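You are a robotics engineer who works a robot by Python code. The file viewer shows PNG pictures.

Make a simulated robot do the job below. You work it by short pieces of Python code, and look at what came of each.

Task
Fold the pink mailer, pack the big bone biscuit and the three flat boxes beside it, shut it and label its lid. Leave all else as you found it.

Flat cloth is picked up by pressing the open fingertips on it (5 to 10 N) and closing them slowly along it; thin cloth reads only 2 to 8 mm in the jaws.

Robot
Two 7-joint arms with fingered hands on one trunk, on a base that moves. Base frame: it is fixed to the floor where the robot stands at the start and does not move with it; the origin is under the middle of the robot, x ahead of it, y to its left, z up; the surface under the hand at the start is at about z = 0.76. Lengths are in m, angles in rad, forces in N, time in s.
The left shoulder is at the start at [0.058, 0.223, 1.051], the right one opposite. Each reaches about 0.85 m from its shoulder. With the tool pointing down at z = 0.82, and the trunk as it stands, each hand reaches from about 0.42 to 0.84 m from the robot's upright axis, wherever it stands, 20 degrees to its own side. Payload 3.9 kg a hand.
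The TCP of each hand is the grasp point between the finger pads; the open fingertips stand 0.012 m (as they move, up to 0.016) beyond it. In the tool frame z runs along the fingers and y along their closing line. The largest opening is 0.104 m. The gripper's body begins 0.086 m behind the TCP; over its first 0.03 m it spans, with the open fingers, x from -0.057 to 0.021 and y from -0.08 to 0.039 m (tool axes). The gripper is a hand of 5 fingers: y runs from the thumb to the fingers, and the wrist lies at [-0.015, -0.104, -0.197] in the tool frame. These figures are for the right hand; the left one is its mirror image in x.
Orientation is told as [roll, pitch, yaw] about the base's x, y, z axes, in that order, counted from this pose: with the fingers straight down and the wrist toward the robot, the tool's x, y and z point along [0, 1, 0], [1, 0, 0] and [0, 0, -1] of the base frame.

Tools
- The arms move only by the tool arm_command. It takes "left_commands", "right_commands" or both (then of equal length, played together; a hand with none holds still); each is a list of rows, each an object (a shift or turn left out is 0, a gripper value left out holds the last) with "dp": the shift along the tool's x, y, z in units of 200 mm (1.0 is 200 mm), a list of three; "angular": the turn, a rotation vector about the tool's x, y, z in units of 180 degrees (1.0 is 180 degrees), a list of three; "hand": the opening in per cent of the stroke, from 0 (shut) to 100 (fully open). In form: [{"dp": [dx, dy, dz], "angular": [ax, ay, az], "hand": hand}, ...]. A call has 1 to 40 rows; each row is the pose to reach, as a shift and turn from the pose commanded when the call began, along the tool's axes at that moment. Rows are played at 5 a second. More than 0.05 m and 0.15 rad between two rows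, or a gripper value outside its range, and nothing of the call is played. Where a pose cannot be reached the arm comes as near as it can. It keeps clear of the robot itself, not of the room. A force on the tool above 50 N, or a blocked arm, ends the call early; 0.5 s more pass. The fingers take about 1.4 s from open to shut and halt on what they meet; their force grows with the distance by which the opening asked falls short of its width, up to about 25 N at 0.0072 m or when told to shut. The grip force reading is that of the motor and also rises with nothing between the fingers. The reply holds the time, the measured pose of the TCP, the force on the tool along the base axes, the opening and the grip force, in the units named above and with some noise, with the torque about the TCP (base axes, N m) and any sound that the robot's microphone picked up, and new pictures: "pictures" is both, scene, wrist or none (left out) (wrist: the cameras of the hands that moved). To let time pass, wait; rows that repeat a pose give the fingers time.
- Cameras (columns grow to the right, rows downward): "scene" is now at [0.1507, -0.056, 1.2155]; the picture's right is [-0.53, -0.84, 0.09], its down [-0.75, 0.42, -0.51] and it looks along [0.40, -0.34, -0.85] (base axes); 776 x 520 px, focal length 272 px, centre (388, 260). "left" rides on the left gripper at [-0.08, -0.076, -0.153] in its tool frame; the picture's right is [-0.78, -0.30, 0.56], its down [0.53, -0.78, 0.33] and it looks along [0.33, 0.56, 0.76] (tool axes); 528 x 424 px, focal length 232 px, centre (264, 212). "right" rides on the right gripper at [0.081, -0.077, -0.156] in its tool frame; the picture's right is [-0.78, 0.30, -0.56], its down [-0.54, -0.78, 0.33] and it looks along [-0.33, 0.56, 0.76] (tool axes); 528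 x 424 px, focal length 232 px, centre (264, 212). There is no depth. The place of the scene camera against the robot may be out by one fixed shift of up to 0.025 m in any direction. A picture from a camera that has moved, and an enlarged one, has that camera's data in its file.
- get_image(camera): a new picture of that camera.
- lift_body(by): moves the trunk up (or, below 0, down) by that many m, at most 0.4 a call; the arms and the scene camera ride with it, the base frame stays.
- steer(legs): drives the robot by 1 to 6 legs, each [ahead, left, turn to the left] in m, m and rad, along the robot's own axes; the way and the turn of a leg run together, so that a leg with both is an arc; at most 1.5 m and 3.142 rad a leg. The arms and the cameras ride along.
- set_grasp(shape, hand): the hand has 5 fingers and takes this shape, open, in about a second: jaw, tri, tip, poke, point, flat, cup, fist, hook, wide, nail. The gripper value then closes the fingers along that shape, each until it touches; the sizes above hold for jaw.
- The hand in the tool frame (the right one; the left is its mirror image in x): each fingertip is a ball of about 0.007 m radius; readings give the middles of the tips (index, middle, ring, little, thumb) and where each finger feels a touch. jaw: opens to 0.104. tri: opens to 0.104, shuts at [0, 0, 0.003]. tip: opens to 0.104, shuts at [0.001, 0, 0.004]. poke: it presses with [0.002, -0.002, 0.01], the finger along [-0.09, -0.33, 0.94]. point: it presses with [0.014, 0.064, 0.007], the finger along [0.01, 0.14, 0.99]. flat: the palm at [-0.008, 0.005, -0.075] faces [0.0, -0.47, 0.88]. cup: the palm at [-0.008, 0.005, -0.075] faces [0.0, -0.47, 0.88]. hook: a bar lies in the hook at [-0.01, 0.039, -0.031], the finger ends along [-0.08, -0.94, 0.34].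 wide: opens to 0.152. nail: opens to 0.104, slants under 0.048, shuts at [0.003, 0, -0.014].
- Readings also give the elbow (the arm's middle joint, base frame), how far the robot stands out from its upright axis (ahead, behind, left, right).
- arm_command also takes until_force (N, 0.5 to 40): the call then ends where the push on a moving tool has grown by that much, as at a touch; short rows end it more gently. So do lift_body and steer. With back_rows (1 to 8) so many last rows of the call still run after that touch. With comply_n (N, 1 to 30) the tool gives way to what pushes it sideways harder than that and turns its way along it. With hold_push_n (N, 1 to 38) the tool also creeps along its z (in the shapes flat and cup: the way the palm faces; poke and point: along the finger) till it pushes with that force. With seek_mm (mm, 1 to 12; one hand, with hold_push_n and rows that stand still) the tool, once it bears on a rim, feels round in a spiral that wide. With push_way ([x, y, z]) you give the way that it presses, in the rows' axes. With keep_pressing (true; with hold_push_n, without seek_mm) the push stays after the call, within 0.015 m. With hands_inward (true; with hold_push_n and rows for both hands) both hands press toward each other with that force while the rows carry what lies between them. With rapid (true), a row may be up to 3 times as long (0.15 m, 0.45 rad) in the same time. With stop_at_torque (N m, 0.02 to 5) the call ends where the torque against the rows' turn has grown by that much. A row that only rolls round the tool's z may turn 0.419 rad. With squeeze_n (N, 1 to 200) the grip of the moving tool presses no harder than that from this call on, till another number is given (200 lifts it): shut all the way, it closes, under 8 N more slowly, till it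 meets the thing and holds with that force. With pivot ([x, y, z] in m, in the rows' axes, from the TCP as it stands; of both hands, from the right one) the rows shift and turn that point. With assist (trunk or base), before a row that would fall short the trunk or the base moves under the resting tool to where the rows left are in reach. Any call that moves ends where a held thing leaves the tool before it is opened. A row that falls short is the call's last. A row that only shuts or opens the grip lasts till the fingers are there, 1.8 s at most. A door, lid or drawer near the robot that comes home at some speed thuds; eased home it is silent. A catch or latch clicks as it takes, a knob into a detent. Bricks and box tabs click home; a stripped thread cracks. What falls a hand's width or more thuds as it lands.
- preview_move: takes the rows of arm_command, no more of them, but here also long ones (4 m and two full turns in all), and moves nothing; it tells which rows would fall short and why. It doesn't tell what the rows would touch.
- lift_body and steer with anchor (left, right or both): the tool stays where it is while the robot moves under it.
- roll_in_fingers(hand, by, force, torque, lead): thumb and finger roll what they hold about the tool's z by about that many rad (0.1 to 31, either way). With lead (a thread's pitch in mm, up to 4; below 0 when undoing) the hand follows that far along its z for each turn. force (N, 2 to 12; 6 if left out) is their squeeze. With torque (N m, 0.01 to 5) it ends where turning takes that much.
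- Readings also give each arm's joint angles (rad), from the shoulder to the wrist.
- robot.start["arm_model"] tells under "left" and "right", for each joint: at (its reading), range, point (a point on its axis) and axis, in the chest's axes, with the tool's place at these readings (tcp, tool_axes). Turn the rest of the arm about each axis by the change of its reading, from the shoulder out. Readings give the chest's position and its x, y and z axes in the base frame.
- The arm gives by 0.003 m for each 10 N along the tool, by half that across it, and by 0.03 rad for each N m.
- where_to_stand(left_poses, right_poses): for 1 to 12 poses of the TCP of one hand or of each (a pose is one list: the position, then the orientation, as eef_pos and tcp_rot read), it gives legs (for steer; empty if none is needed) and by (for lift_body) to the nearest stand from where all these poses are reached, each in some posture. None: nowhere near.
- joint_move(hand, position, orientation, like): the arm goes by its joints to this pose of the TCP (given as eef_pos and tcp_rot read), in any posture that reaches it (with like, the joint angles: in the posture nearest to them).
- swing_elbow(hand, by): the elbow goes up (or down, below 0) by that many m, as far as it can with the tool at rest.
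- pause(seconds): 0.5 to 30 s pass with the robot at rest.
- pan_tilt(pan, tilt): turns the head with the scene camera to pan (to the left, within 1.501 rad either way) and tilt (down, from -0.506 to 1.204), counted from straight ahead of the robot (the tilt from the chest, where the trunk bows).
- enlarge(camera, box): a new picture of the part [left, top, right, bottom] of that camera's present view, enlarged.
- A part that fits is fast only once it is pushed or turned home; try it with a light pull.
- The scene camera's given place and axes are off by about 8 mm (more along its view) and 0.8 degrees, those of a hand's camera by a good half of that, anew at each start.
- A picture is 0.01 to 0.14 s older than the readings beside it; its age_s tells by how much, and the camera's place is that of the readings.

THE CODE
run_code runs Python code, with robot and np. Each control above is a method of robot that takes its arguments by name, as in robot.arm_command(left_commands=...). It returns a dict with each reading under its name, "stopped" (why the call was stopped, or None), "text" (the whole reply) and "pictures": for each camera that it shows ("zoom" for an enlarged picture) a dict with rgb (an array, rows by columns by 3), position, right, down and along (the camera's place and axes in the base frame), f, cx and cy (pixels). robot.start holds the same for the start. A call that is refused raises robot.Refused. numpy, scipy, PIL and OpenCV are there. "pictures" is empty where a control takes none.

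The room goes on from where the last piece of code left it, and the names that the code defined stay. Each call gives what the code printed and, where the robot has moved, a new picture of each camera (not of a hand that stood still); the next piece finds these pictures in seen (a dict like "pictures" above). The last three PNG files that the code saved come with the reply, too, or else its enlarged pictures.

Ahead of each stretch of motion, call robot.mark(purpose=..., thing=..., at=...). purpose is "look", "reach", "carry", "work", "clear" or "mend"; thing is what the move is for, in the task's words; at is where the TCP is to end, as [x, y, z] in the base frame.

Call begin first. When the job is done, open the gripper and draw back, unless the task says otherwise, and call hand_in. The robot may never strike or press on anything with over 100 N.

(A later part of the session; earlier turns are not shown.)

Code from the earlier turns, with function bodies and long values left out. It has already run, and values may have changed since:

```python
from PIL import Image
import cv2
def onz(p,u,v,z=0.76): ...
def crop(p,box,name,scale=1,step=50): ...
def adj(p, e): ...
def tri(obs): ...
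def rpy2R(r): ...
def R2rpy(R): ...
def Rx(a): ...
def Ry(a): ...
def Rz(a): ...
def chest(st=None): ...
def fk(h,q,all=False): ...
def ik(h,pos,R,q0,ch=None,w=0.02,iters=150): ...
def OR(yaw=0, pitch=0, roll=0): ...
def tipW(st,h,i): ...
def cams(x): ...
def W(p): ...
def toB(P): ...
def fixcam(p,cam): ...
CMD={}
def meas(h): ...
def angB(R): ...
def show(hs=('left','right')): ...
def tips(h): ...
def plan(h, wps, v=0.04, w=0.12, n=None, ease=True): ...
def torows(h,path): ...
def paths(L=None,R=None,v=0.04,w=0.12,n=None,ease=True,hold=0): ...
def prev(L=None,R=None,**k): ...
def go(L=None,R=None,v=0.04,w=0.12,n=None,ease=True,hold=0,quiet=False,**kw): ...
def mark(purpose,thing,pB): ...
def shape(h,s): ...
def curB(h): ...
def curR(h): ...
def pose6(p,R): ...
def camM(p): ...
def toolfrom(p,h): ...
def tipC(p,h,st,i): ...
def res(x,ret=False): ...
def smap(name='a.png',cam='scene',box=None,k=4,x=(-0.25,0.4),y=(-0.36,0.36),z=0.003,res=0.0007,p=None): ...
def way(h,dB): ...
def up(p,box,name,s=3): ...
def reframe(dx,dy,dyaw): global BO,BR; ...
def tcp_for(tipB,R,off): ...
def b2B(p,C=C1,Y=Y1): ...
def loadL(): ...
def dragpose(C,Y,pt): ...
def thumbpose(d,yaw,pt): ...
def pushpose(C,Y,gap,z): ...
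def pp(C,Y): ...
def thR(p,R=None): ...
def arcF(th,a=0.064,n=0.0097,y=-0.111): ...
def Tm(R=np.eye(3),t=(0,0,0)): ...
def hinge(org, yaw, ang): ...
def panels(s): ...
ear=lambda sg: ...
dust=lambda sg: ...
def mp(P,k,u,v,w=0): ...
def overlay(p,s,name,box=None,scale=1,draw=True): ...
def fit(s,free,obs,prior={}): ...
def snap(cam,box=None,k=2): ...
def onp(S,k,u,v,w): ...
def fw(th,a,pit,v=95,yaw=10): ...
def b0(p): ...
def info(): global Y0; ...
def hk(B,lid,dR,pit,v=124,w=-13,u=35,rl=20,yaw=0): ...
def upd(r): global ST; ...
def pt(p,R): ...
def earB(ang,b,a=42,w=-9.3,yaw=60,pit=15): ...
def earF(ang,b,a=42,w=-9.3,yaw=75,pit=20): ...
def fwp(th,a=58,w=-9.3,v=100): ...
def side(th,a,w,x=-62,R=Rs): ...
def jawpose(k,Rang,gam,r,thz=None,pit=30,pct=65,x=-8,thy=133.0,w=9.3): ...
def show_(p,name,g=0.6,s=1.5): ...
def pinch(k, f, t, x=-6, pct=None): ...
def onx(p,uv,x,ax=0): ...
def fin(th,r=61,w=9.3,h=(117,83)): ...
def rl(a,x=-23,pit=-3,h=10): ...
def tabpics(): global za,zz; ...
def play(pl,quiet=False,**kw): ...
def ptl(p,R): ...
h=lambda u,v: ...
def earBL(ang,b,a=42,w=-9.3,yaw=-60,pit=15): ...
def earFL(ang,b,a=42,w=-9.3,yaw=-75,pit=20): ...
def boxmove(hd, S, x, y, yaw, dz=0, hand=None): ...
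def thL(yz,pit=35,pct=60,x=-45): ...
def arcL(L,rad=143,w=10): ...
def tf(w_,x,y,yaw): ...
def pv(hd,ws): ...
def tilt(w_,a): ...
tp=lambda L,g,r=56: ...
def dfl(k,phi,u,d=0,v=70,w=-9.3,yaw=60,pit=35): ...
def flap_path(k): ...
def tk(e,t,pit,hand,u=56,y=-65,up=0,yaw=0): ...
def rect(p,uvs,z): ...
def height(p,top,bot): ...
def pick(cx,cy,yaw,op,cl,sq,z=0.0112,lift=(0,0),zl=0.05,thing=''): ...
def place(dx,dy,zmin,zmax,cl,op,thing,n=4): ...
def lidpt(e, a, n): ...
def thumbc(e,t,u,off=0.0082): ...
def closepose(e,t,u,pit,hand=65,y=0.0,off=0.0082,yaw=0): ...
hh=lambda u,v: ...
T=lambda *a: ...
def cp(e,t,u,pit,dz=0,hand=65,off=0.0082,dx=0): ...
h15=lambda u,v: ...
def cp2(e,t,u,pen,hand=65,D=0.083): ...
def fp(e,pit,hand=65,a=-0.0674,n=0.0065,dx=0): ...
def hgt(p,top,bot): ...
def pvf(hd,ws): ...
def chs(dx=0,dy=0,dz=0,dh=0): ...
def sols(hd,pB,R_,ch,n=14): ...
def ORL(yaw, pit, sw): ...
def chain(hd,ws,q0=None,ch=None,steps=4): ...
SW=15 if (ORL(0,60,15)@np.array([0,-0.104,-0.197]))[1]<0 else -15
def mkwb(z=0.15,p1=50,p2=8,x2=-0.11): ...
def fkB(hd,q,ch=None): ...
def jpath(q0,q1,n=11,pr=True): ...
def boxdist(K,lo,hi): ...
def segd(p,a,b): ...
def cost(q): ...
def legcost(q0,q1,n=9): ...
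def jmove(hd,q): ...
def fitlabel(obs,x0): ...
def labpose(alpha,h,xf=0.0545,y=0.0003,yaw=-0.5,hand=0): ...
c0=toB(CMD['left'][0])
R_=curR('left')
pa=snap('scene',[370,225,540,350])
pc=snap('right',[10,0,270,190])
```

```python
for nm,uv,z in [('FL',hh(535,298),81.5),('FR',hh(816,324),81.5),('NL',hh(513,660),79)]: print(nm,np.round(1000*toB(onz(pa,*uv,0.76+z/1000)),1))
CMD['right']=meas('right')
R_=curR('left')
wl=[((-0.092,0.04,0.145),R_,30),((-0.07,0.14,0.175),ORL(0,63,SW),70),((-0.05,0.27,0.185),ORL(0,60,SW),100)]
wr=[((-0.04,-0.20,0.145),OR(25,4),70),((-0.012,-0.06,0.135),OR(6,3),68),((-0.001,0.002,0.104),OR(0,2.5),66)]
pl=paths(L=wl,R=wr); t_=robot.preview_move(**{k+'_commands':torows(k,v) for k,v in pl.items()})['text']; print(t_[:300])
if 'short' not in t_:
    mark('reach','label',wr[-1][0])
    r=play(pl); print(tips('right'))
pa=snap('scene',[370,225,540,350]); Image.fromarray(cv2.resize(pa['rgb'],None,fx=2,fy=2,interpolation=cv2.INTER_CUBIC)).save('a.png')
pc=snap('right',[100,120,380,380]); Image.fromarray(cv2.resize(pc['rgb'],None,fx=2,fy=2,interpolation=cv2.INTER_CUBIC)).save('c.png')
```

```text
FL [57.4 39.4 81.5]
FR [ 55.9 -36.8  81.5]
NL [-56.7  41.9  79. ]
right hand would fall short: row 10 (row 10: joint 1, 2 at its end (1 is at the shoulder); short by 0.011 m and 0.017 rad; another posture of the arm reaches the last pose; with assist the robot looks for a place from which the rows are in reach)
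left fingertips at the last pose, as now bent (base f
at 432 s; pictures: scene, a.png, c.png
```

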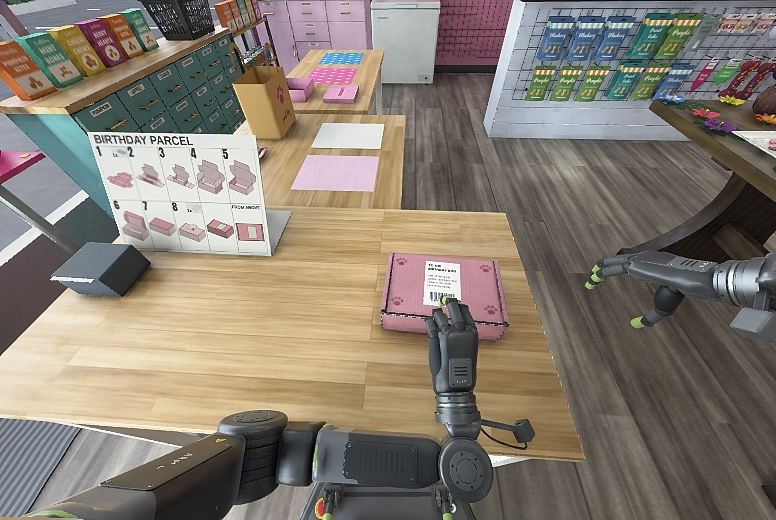

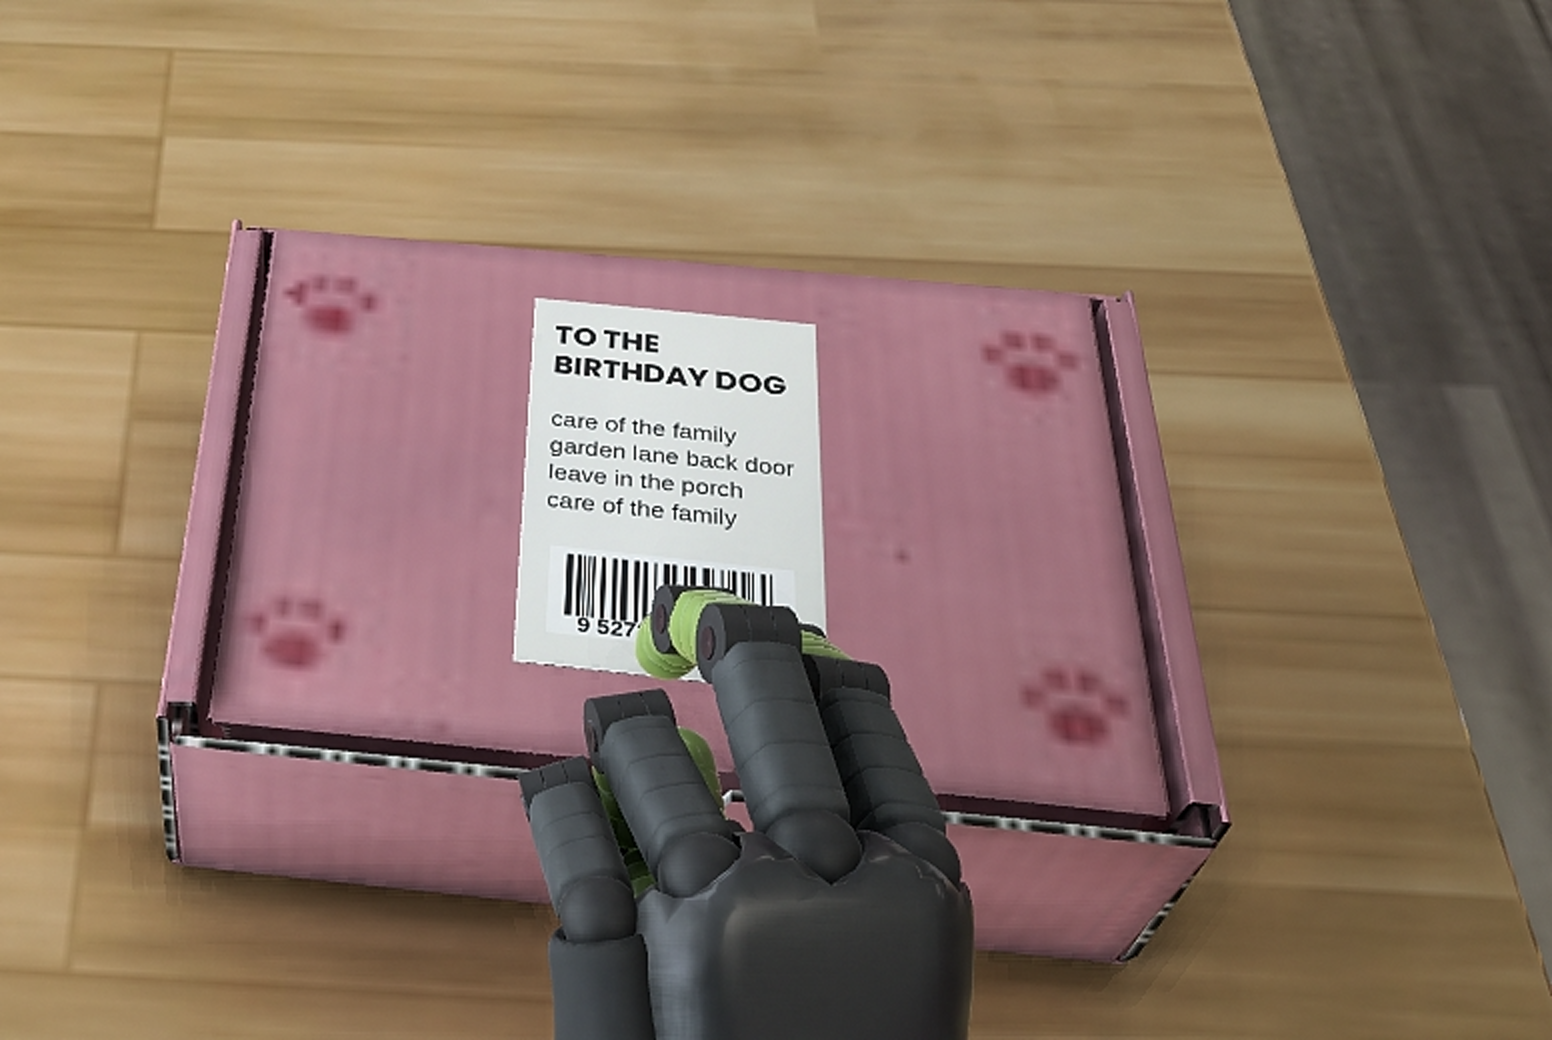

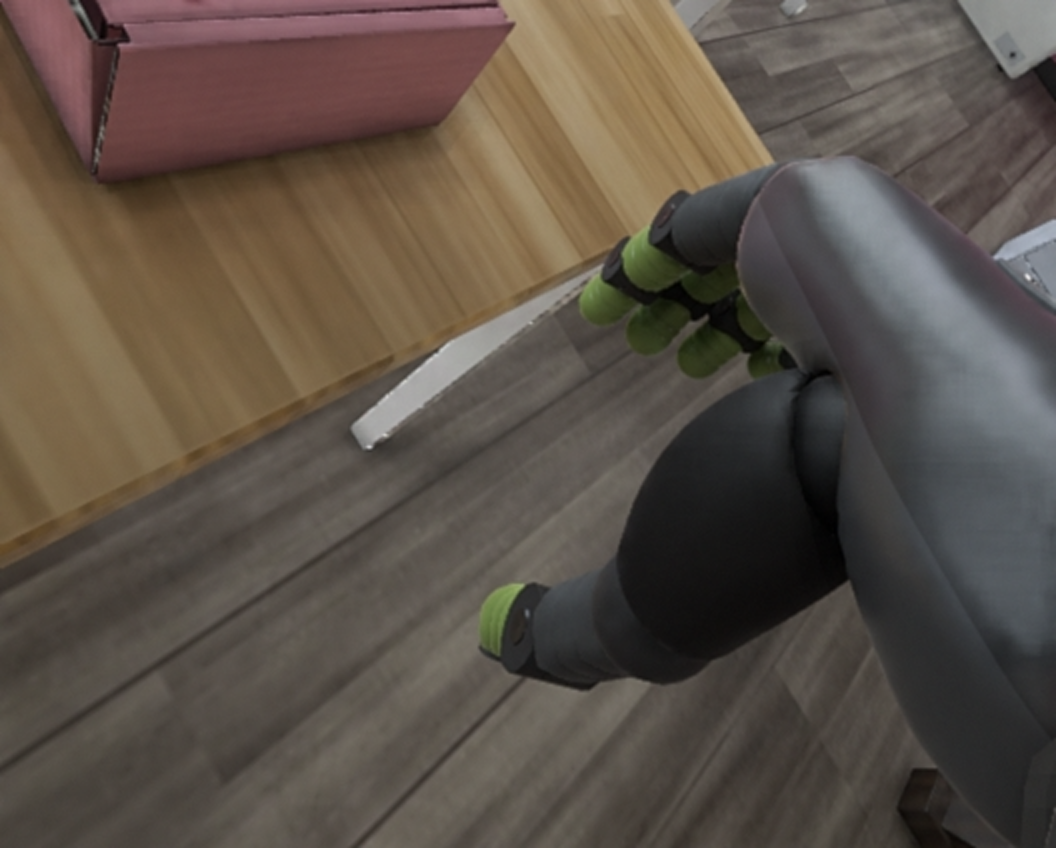

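```python
for yw in (35,55,75,90):
    wr=[((-0.035,-0.19,0.145),OR(35+(yw-35)*0.4,4),50),((-0.01,-0.05,0.135),OR(yw,2),30),((0.0,0.002,0.104),OR(yw,1.5),20),((0.0,0.002,0.09),OR(yw,1.5),20),((0.04,0.002,0.09),OR(yw,1.5),20),((-0.045,0.002,0.09),OR(yw,1.5),20),((-0.04,-0.03,0.16),OR(yw,1.5),60),((-0.04,-0.25,0.18),OR(yw*0.5+20,3),100)]
    print(yw,pvf('right',wr).split('\n')[0][:250])
    if yw==90: chain('right',wr)
```

```text
35 every row is in reach
55 every row is in reach
75 every row is in reach
90 right hand would fall short: row 5 (row 5: joint 1, 2 at its end (1 is at the shoulder); short by 0.008 m and 0.0 rad; another posture of the arm reaches the last pose; with assist the robot looks for a place from which the rows are in reach)
[ -35. -190.  145.] [-0.38  2.13 -0.08  2.04 -0.33  0.32  1.89] e 0.0 0.00 elb [-291. -411.  528.] wr [ -87. -297.  335.]
[-10. -50. 135.] [-0.92  2.41  0.53  1.8  -0.3   0.57  1.7 ] e 0.0 0.00 elb [-175. -329.  506.] wr [   5. -161.  329.]
[  0.   2. 104.] [-1.05  2.55  0.61  1.73 -0.29  0.48  1.75] e 0.0 0.00 elb [-140. -287.  488.] wr [  15. -108.  299.]
[ 0.  2. 90.] [-1.1   2.55  0.63  1.71 -0.3   0.46  1.74] e 0.0 0.00 elb [-136. -286.  477.] wr [  15. -108.  285.]
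[40.  2. 90.] [-1.15  2.57  0.69  1.53 -0.29  0.58  1.72] e 10.3 0.02 elb [-129. -280.  464.] wr [  57. -114.  291.]
[-45.   2.  90.] [-1.03  2.52  0.56  1.9  -0.34  0.34  1.78] e 0.0 0.00 elb [-146. -296.  492.] wr [ -30. -108.  285.]
[-40. -30. 160.] [-0.81  2.42  0.52  1.93 -0.36  0.52  1.84] e 0.0 0.00 elb [-187. -327.  529.] wr [ -25. -140.  355.]
[ -40. -250.  180.] [-0.13  1.99 -0.18  1.88 -0.51  0.71  1.88] e 0.0 0.00 elb [-336. -439.  503.] wr [ -75. -360.  372.]
at 432 s; pictures: scene
```

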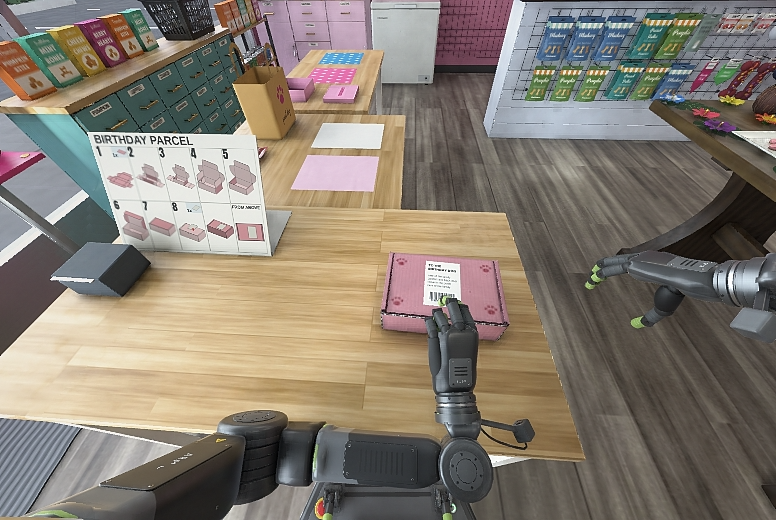

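```python
wr=[((-0.035,-0.19,0.145),OR(43,4),55),((-0.01,-0.05,0.135),OR(55,2),32),((0.0,0.002,0.102),OR(55,1.5),22)]
pl=paths(L=wl,R=wr); t_=robot.preview_move(**{k+'_commands':torows(k,v) for k,v in pl.items()})['text']; print(t_[:100])
if 'short' not in t_:
    mark('reach','label',wr[-1][0])
    r=play(pl); print(tips('right'))
pa=snap('scene',[370,225,540,350]); Image.fromarray(cv2.resize(pa['rgb'],None,fx=2,fy=2,interpolation=cv2.INTER_CUBIC)).save('a.png')
pc=snap('right',[130,150,380,380]); Image.fromarray(cv2.resize(pc['rgb'],None,fx=2,fy=2,interpolation=cv2.INTER_CUBIC)).save('c.png')
```

```text
every row is in reach
left fingertips at the last pose, as now bent (base frame): [[0.406, -0.303, 0
t 436.8 stopped: None
left B [-48.7 272.6 184.1] ypr [-0.2 60.1 15. ] err [ 1.3  2.6 -0.9] F [ 0.2 -0.1 -0.3] gap 0.0987 ff 0.1 q [ 0.56  0.75 -1.27  2.35  2.14  1.48 -1.83] elb [-0.37  0.53  0.16]
right B [  1.3   2.5 101.4] ypr [55.1  1.3 -0. ] err [ 1.3  0.5 -0.6] F [-0.4 -0.4 -0.4] gap 0.021 ff 0.0 q [-1.09  2.42  0.73  1.99  1.15 -0.34  0.69] elb [-0.15 -0.32  0.47]
  > left joints allow a turn about the tool's z of: [1.047, -1.745]
  > right joints allow a turn about the tool's z of: [0.873, 0.0]
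[[  6.7  20.8  97.2]
 [ 20.9  11.2  97.9]
 [ 34.1   2.9 101.8]
 [ 47.8  -4.2 114.2]
 [ -8.6 -12.2  98.1]]
at 437 s; pictures: scene, right, left, a.png, c.png
```

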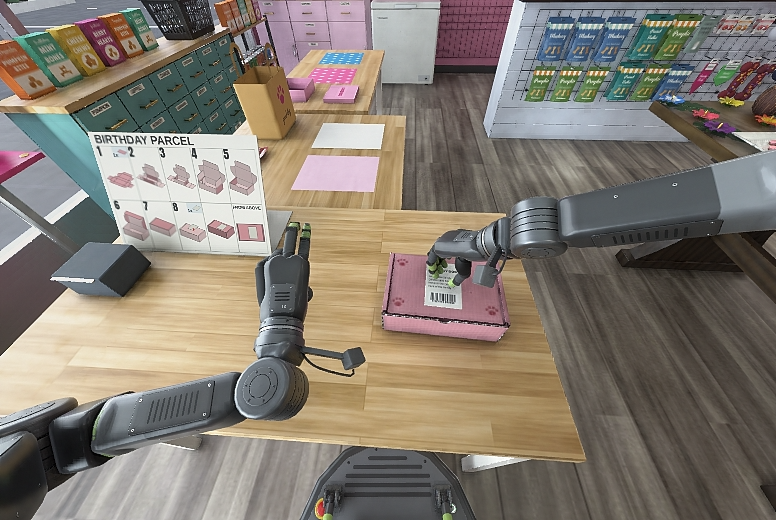

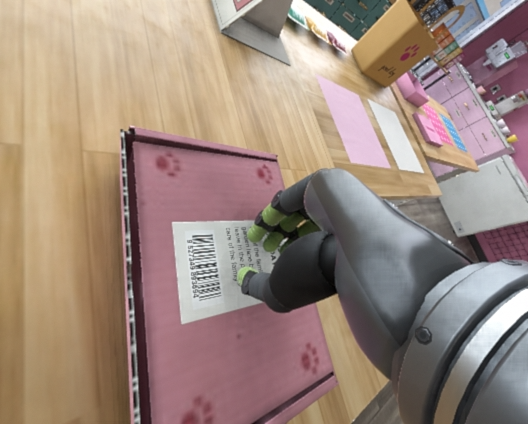

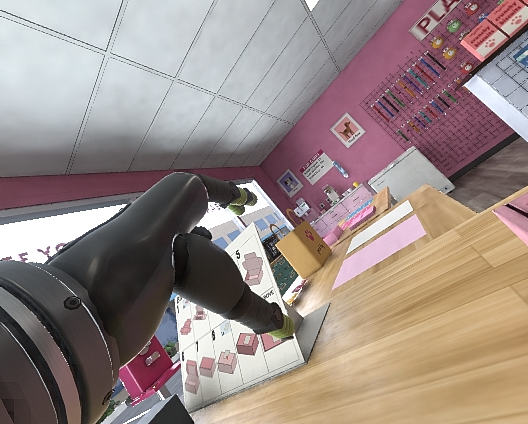

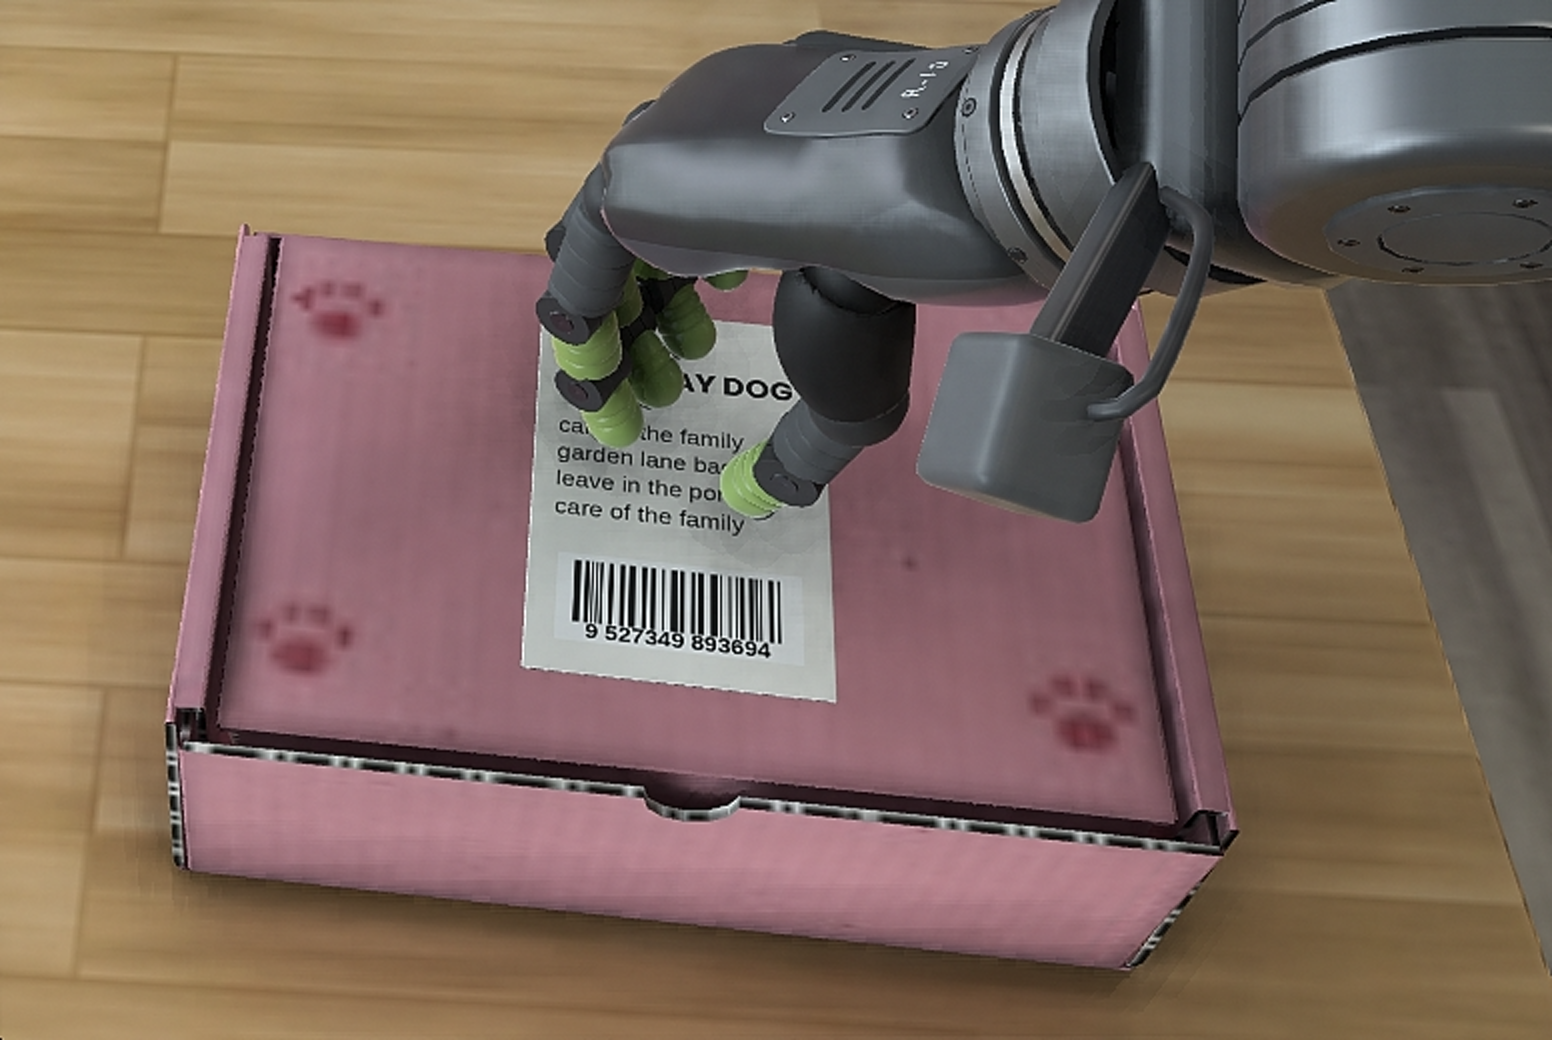

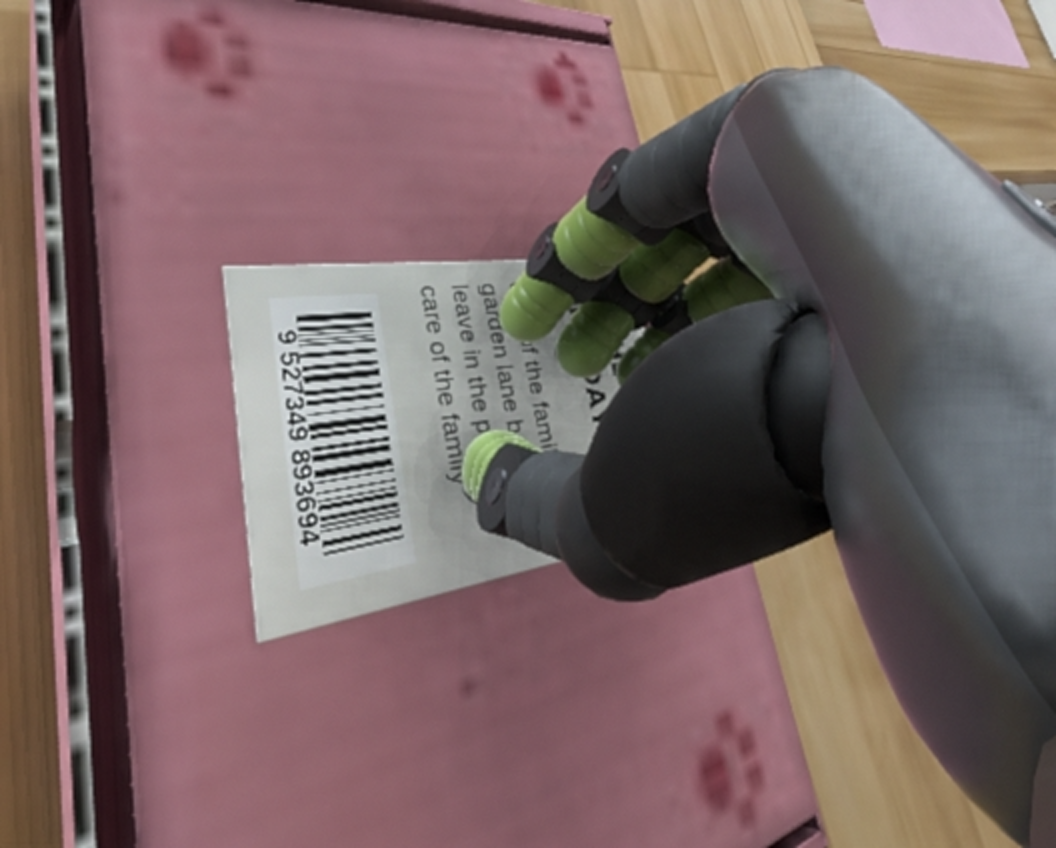

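```python
mark('work','label',(-0.003,0.002,0.091))
c0=toB(CMD['right'][0]); R_=curR('right')
r=go(R=[(c0+np.array([-0.004,0,-0.014]),R_,22)],n=3,ease=False,until_force=4,quiet=True); show(('right',))
c0=toB(CMD['right'][0]); R_=curR('right')
r=go(R=[(c0,R_,22)],n=1,hold=6,hold_push_n=10,quiet=True); show(('right',)); print(tips('right'))
pa=snap('scene',[370,225,540,350]); Image.fromarray(cv2.resize(pa['rgb'],None,fx=2,fy=2,interpolation=cv2.INTER_CUBIC)).save('a.png')
pA=pa
```

```text
t 438.1 stopped: stopped in row 3 (right hand): the force on the tool changed by as much as was asked; the commanded pose now lies on the row's line, as far along as the tool got
right B [-0.9  4.2 92.3] ypr [55.1  1.1 -0.1] err [0. 0. 0.] F [0.4 0.4 0.1] gap 0.0211 ff 0.2 q [-1.13  2.41  0.75  1.99  1.09 -0.35  0.73] elb [-0.15 -0.32  0.46]
  > right_touch: [-, -, -, -, [0.004, -0.0233, 0.0121]]
  > right joints allow a turn about the tool's z of: [0.0, 0.0]
  > stopped in row 3 (right hand): the force on the tool changed by as much as was asked; the commanded pose now lies on the row's line, as far along as the tool got
t 439.8 stopped: None
right B [-2.6  4.9 90.8] ypr [55.2  1.4 -0.1] err [0. 0. 0.] F [-0.4 -1.3 10.7] gap 0.0245 ff 0.1 q [-1.14  2.42  0.75  1.98  1.09 -0.35  0.73] elb [-0.15 -0.32  0.46]
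  > left_mean force: [0.0, -0.02, -0.02]
  > right_mean force: [-1.04, -0.67, 8.98]
  > right_touch: [[0.0104, 0.0184, 0.012], -, -, -, [0.0031, -0.0232, 0.0125]]
  > right joints allow a turn about the tool's z of: [0.0, 0.0]
[[  2.9  23.2  86.6]
 [ 18.   14.7  86.8]
 [ 30.3   5.4  91.3]
 [ 43.9  -1.7 103.7]
 [-13.6 -11.6  86.7]]
at 440 s; pictures: scene, right, a.png
```

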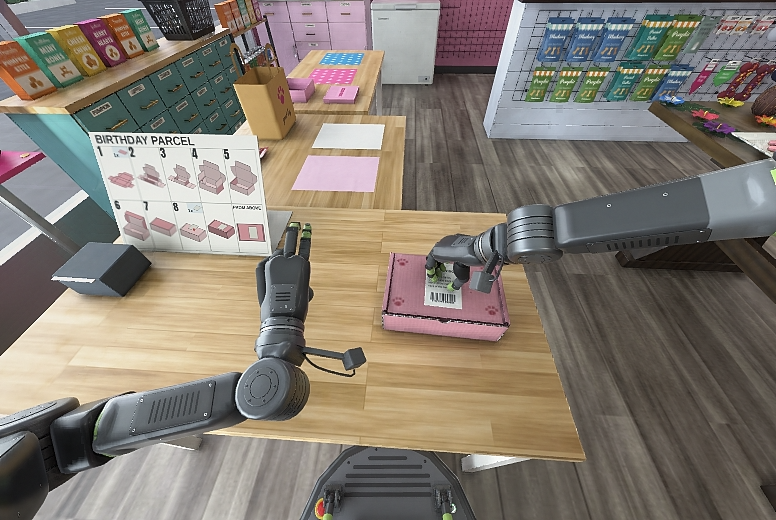

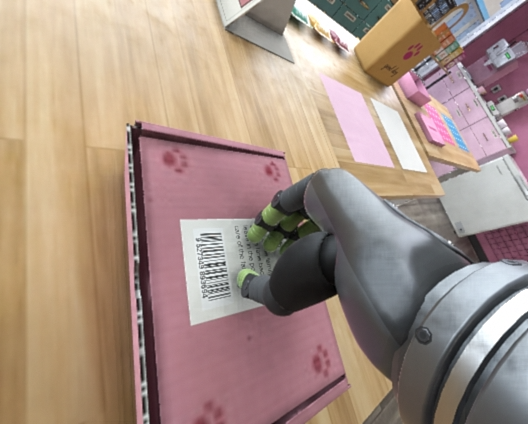

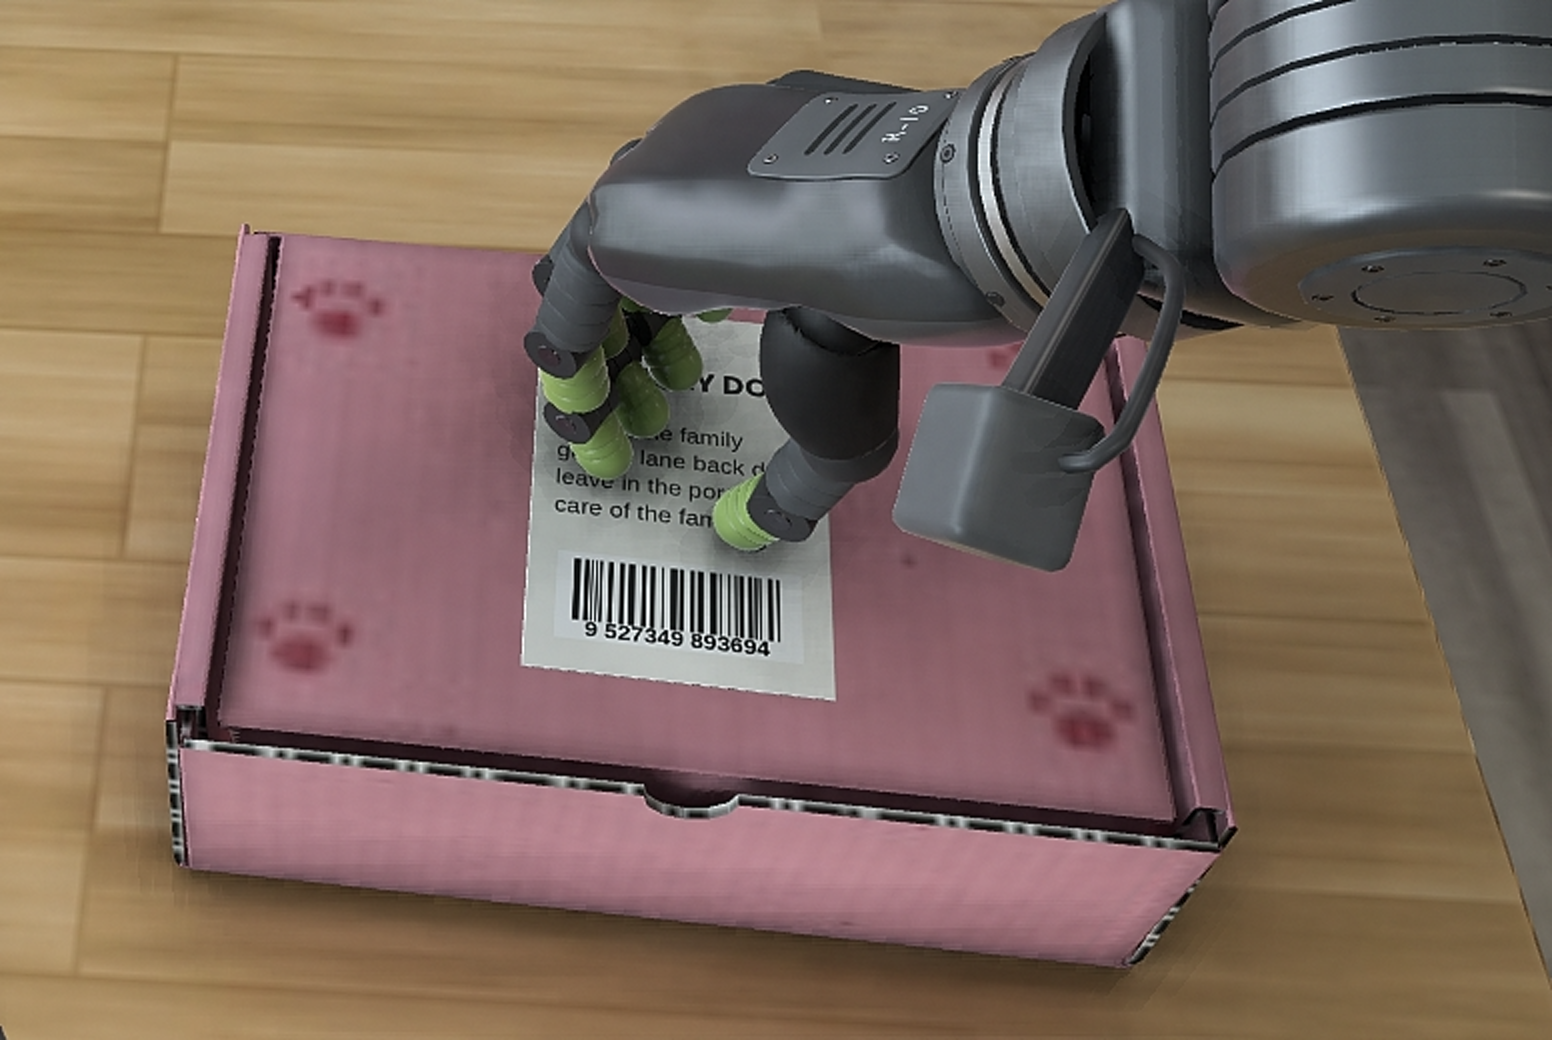

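```python
c0=toB(CMD['right'][0]); R_=curR('right')
print(pv('right',[(c0+np.array([-0.03,-0.002,0]),R_,38),(c0+np.array([-0.03,-0.002,0.012]),R_,38),(np.array([0.027,0.002,0.102]),R_,38),(np.array([0.027,0.002,0.09]),R_,38),(np.array([0.0,0.002,0.09]),R_,38)]))
mark('work','label',(-0.033,0.002,0.091))
r=go(R=[(c0+np.array([-0.009,-0.001,0]),R_,22)],n=3,ease=False,hold_push_n=5,quiet=True); show(('right',)); print(tips('right'))
pa=snap('scene',[370,225,540,350]); Image.fromarray(cv2.resize(pa['rgb'],None,fx=2,fy=2,interpolation=cv2.INTER_CUBIC)).save('a.png')
```

```text
every row is in reach
t 440.9 stopped: None
right B [-9.9  3.  91.2] ypr [55.2  1.3 -0.2] err [0. 0. 0.] F [2.4 1.1 3.8] gap 0.0222 ff 0.1 q [-1.14  2.39  0.77  2.02  1.04 -0.38  0.76] elb [-0.16 -0.33  0.46]
  > right_touch: [-, -, -, -, [0.004, -0.0204, 0.0125]]
  > right joints allow a turn about the tool's z of: [0.0, 0.0]
[[ -3.3  22.2  87.4]
 [ 10.7  12.8  87.2]
 [ 22.9   3.5  91.7]
 [ 36.6  -3.6 104.1]
 [-19.  -11.2  87.7]]
at 441 s; pictures: scene, right, a.png
```

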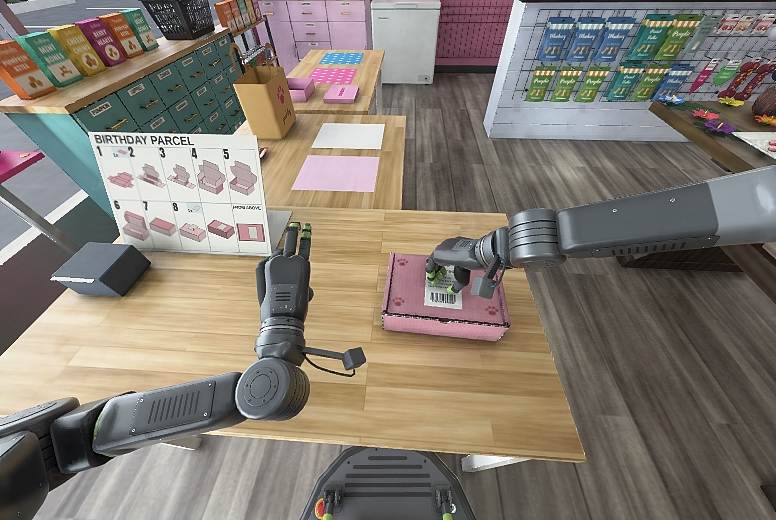

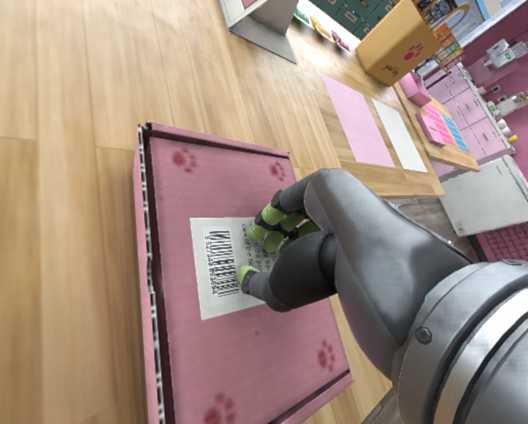

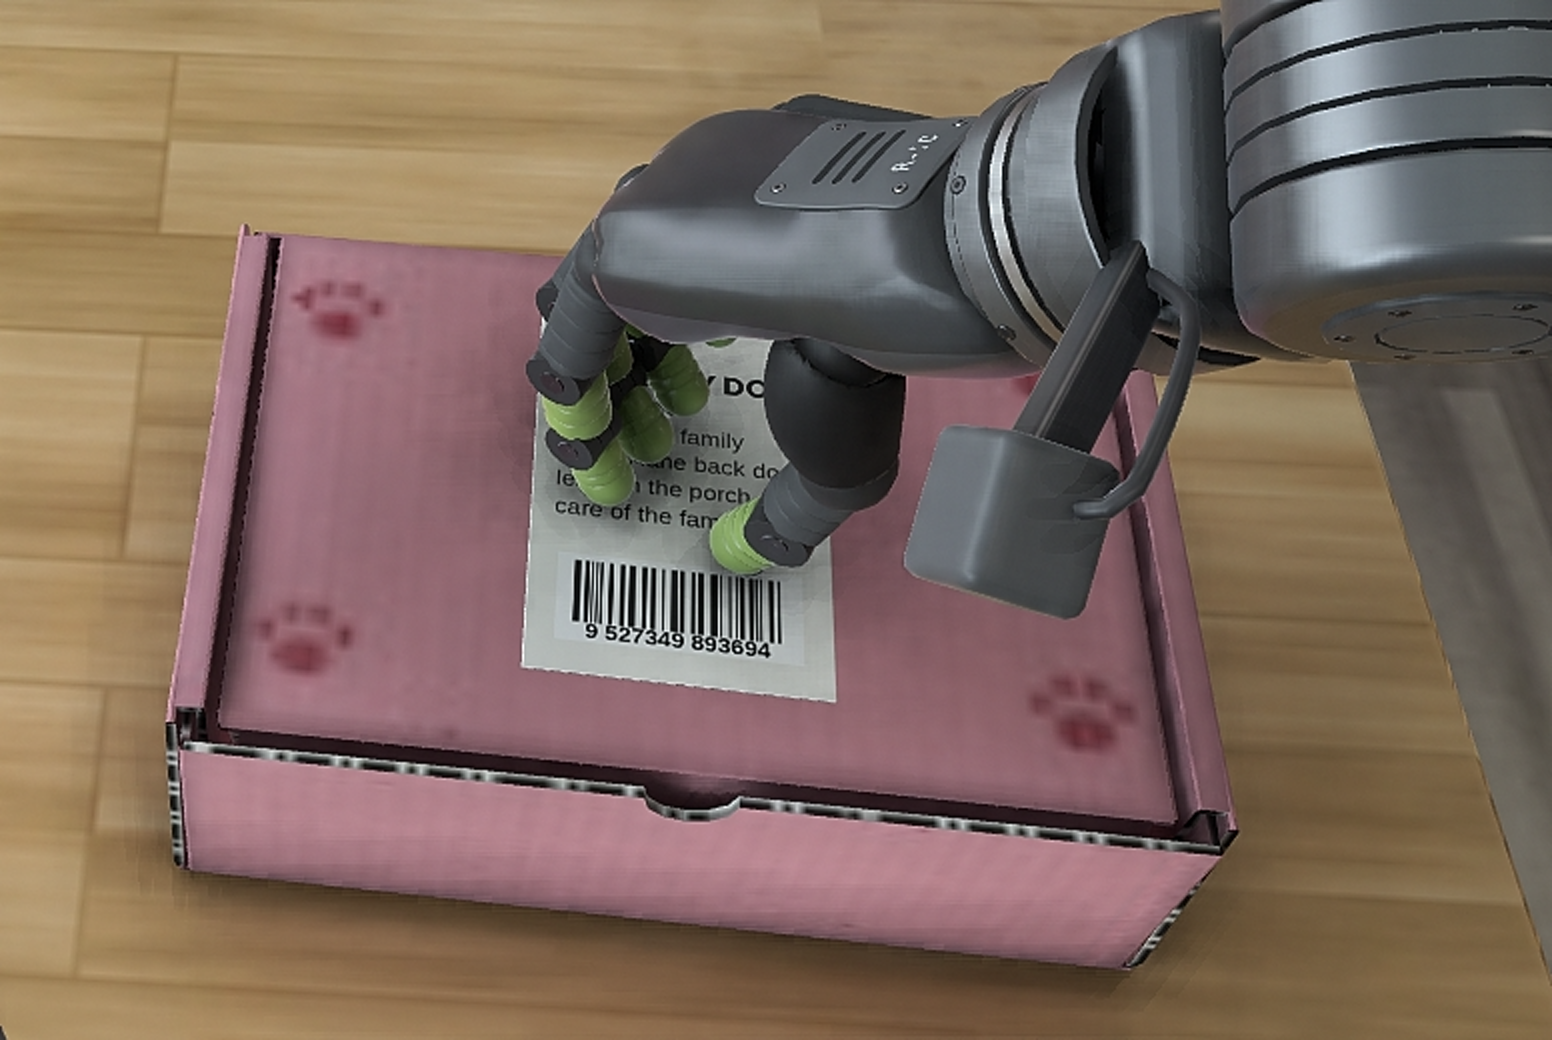

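```python
c0=toB(CMD['right'][0]); R_=curR('right')
r=go(R=[(np.array([-0.033,0.002,c0[2]-0.0005]),R_,38)],n=5,ease=False,hold_push_n=6,quiet=True); show(('right',))
c0=toB(CMD['right'][0])
mark('work','label',(0.026,0.002,0.092))
r=go(R=[(c0+np.array([0.004,0,0.012]),R_,38),(np.array([0.022,0.002,0.105]),R_,38),(np.array([0.026,0.002,0.0955]),R_,38)],v=0.02,quiet=True); show(('right',))
if not r['stopped']:
    c0=toB(CMD['right'][0])
    r=go(R=[(c0+np.array([0,0,-0.007]),R_,38)],n=2,ease=False,until_force=4,quiet=True); show(('right',))
    c0=toB(CMD['right'][0]); R_=curR('right')
    pl={'right':[(CMD['right'][0],CMD['right'][1],38)]*3+paths(R=[(c0+np.array([-0.03,0,-0.0005]),R_,38)],n=5,ease=False)['right']}
    r=play(pl,hold_push_n=6); print(tips('right'))
pa=snap('scene',[370,225,540,350]); Image.fromarray(cv2.resize(pa['rgb'],None,fx=2,fy=2,interpolation=cv2.INTER_CUBIC)).save('a.png')
```

```text
t 442.4 stopped: None
right B [-33.    1.9  90.6] ypr [55.1  1.4 -0.1] err [0. 0. 0.] F [-0.3 -0.8  4.9] gap 0.0433 ff 21.5 q [-1.17  2.34  0.8   2.1   0.92 -0.44  0.85] elb [-0.16 -0.34  0.45]
  > right_touch: [-, [-0.0137, 0.0263, 0.0108], -, -, [0.0041, -0.0322, 0.0112]]
  > right joints allow a turn about the tool's z of: [0.698, -0.175]
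t 443.2 stopped: stopped in row 2 (right hand): the held thing left the tool; the commanded pose is now the measured one
right B [-33.3   2.2  91.1] ypr [55.2  1.4 -0.1] err [0. 0. 0.] F [0.9 0.8 4.1] gap 0.0369 ff 0.1 q [-1.16  2.35  0.78  2.11  0.91 -0.43  0.87] elb [-0.16 -0.34  0.45]
  > right_touch: [-, [-0.0127, 0.0245, 0.0123], -, -, [0.0043, -0.0276, 0.0117]]
  > right joints allow a turn about the tool's z of: [0.0, -0.175]
  > stopped in row 2 (right hand): the held thing left the tool; the commanded pose is now the measured one
at 443 s; pictures: scene, right, a.png
```

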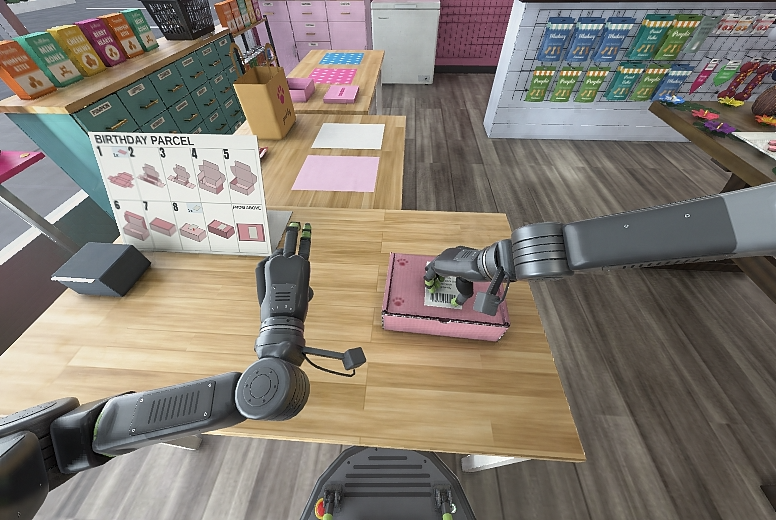

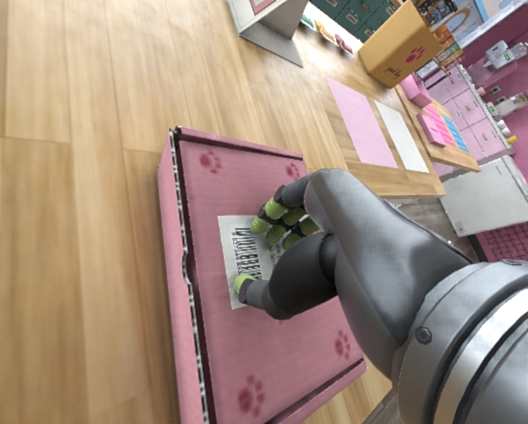

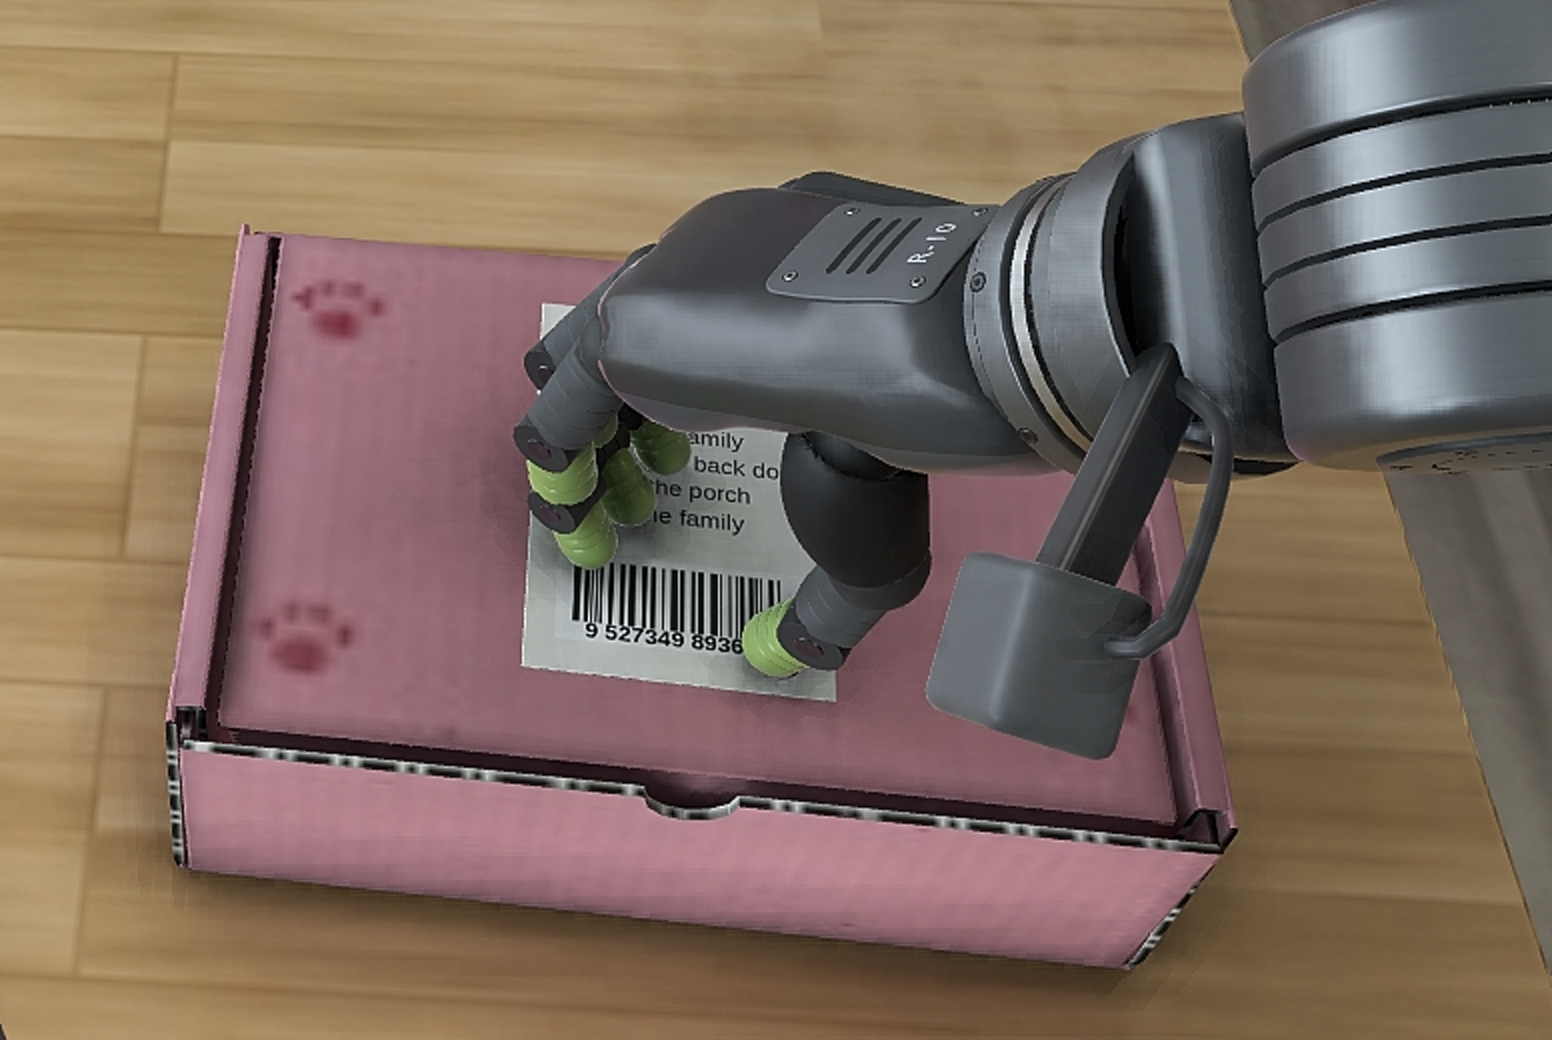

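```python
c0=toB(CMD['right'][0]); R_=curR('right')
mark('work','label',(0.026,0.002,0.092))
r=go(R=[(c0+np.array([0.003,0,0.012]),R_,38),(np.array([0.022,0.002,0.105]),R_,38),(np.array([0.026,0.002,0.0965]),R_,38)],v=0.02,quiet=True); show(('right',))
if not r['stopped']:
    c0=toB(CMD['right'][0])
    r=go(R=[(c0+np.array([0,0,-0.008]),R_,38)],n=2,ease=False,until_force=4,quiet=True); show(('right',))
    c0=toB(CMD['right'][0]); R_=curR('right')
    pl={'right':[(CMD['right'][0],CMD['right'][1],38)]*3+paths(R=[(c0+np.array([-0.03,0,-0.0005]),R_,38)],n=5,ease=False)['right']}
    r=play(pl,hold_push_n=6); print(tips('right'))
pa=snap('scene',[370,225,540,350]); Image.fromarray(cv2.resize(pa['rgb'],None,fx=2,fy=2,interpolation=cv2.INTER_CUBIC)).save('a.png')
```

```text
t 445.3 stopped: None
right B [24.7  1.1 93.8] ypr [55.1  1.3 -0.1] err [-1.3 -0.9 -2.7] F [-0.6  0.4  0.3] gap 0.0394 ff 0.0 q [-1.07  2.51  0.64  1.89  1.27 -0.22  0.62] elb [-0.14 -0.3   0.48]
  > right joints allow a turn about the tool's z of: [0.0, 0.0]
t 446.3 stopped: stopped in row 2 (right hand): the force on the tool changed by as much as was asked; the commanded pose now lies on the row's line, as far along as the tool got
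right B [25.2  1.7 92.9] ypr [55.1  1.3 -0.1] err [0. 0. 0.] F [-0.2 -0.1  0.5] gap 0.0401 ff 0.0 q [-1.07  2.51  0.64  1.89  1.26 -0.22  0.63] elb [-0.14 -0.3   0.48]
  > right joints allow a turn about the tool's z of: [0.0, 0.0]
  > stopped in row 2 (right hand): the force on the tool changed by as much as was asked; the commanded pose now lies on the row's line, as far along as the tool got
t 448.4 stopped: None
right B [-3.6  1.9 90. ] ypr [55.1  1.4 -0.1] err [0. 0. 0.] F [2.3 0.3 5.6] gap 0.0389 ff 0.1 q [-1.13  2.41  0.74  2.    1.05 -0.35  0.76] elb [-0.15 -0.32  0.46]
  > right_touch: [-, -, -, -, [0.0056, -0.0308, 0.0121]]
  > right joints allow a turn about the tool's z of: [0.0, 0.0]
[[  6.7  26.9  87.3]
 [ 20.8  17.7  86.6]
 [ 35.3   8.2  90.2]
 [ 46.6   1.5 103. ]
 [-20.3 -19.2  87. ]]
at 448 s; pictures: scene, right, a.png
```

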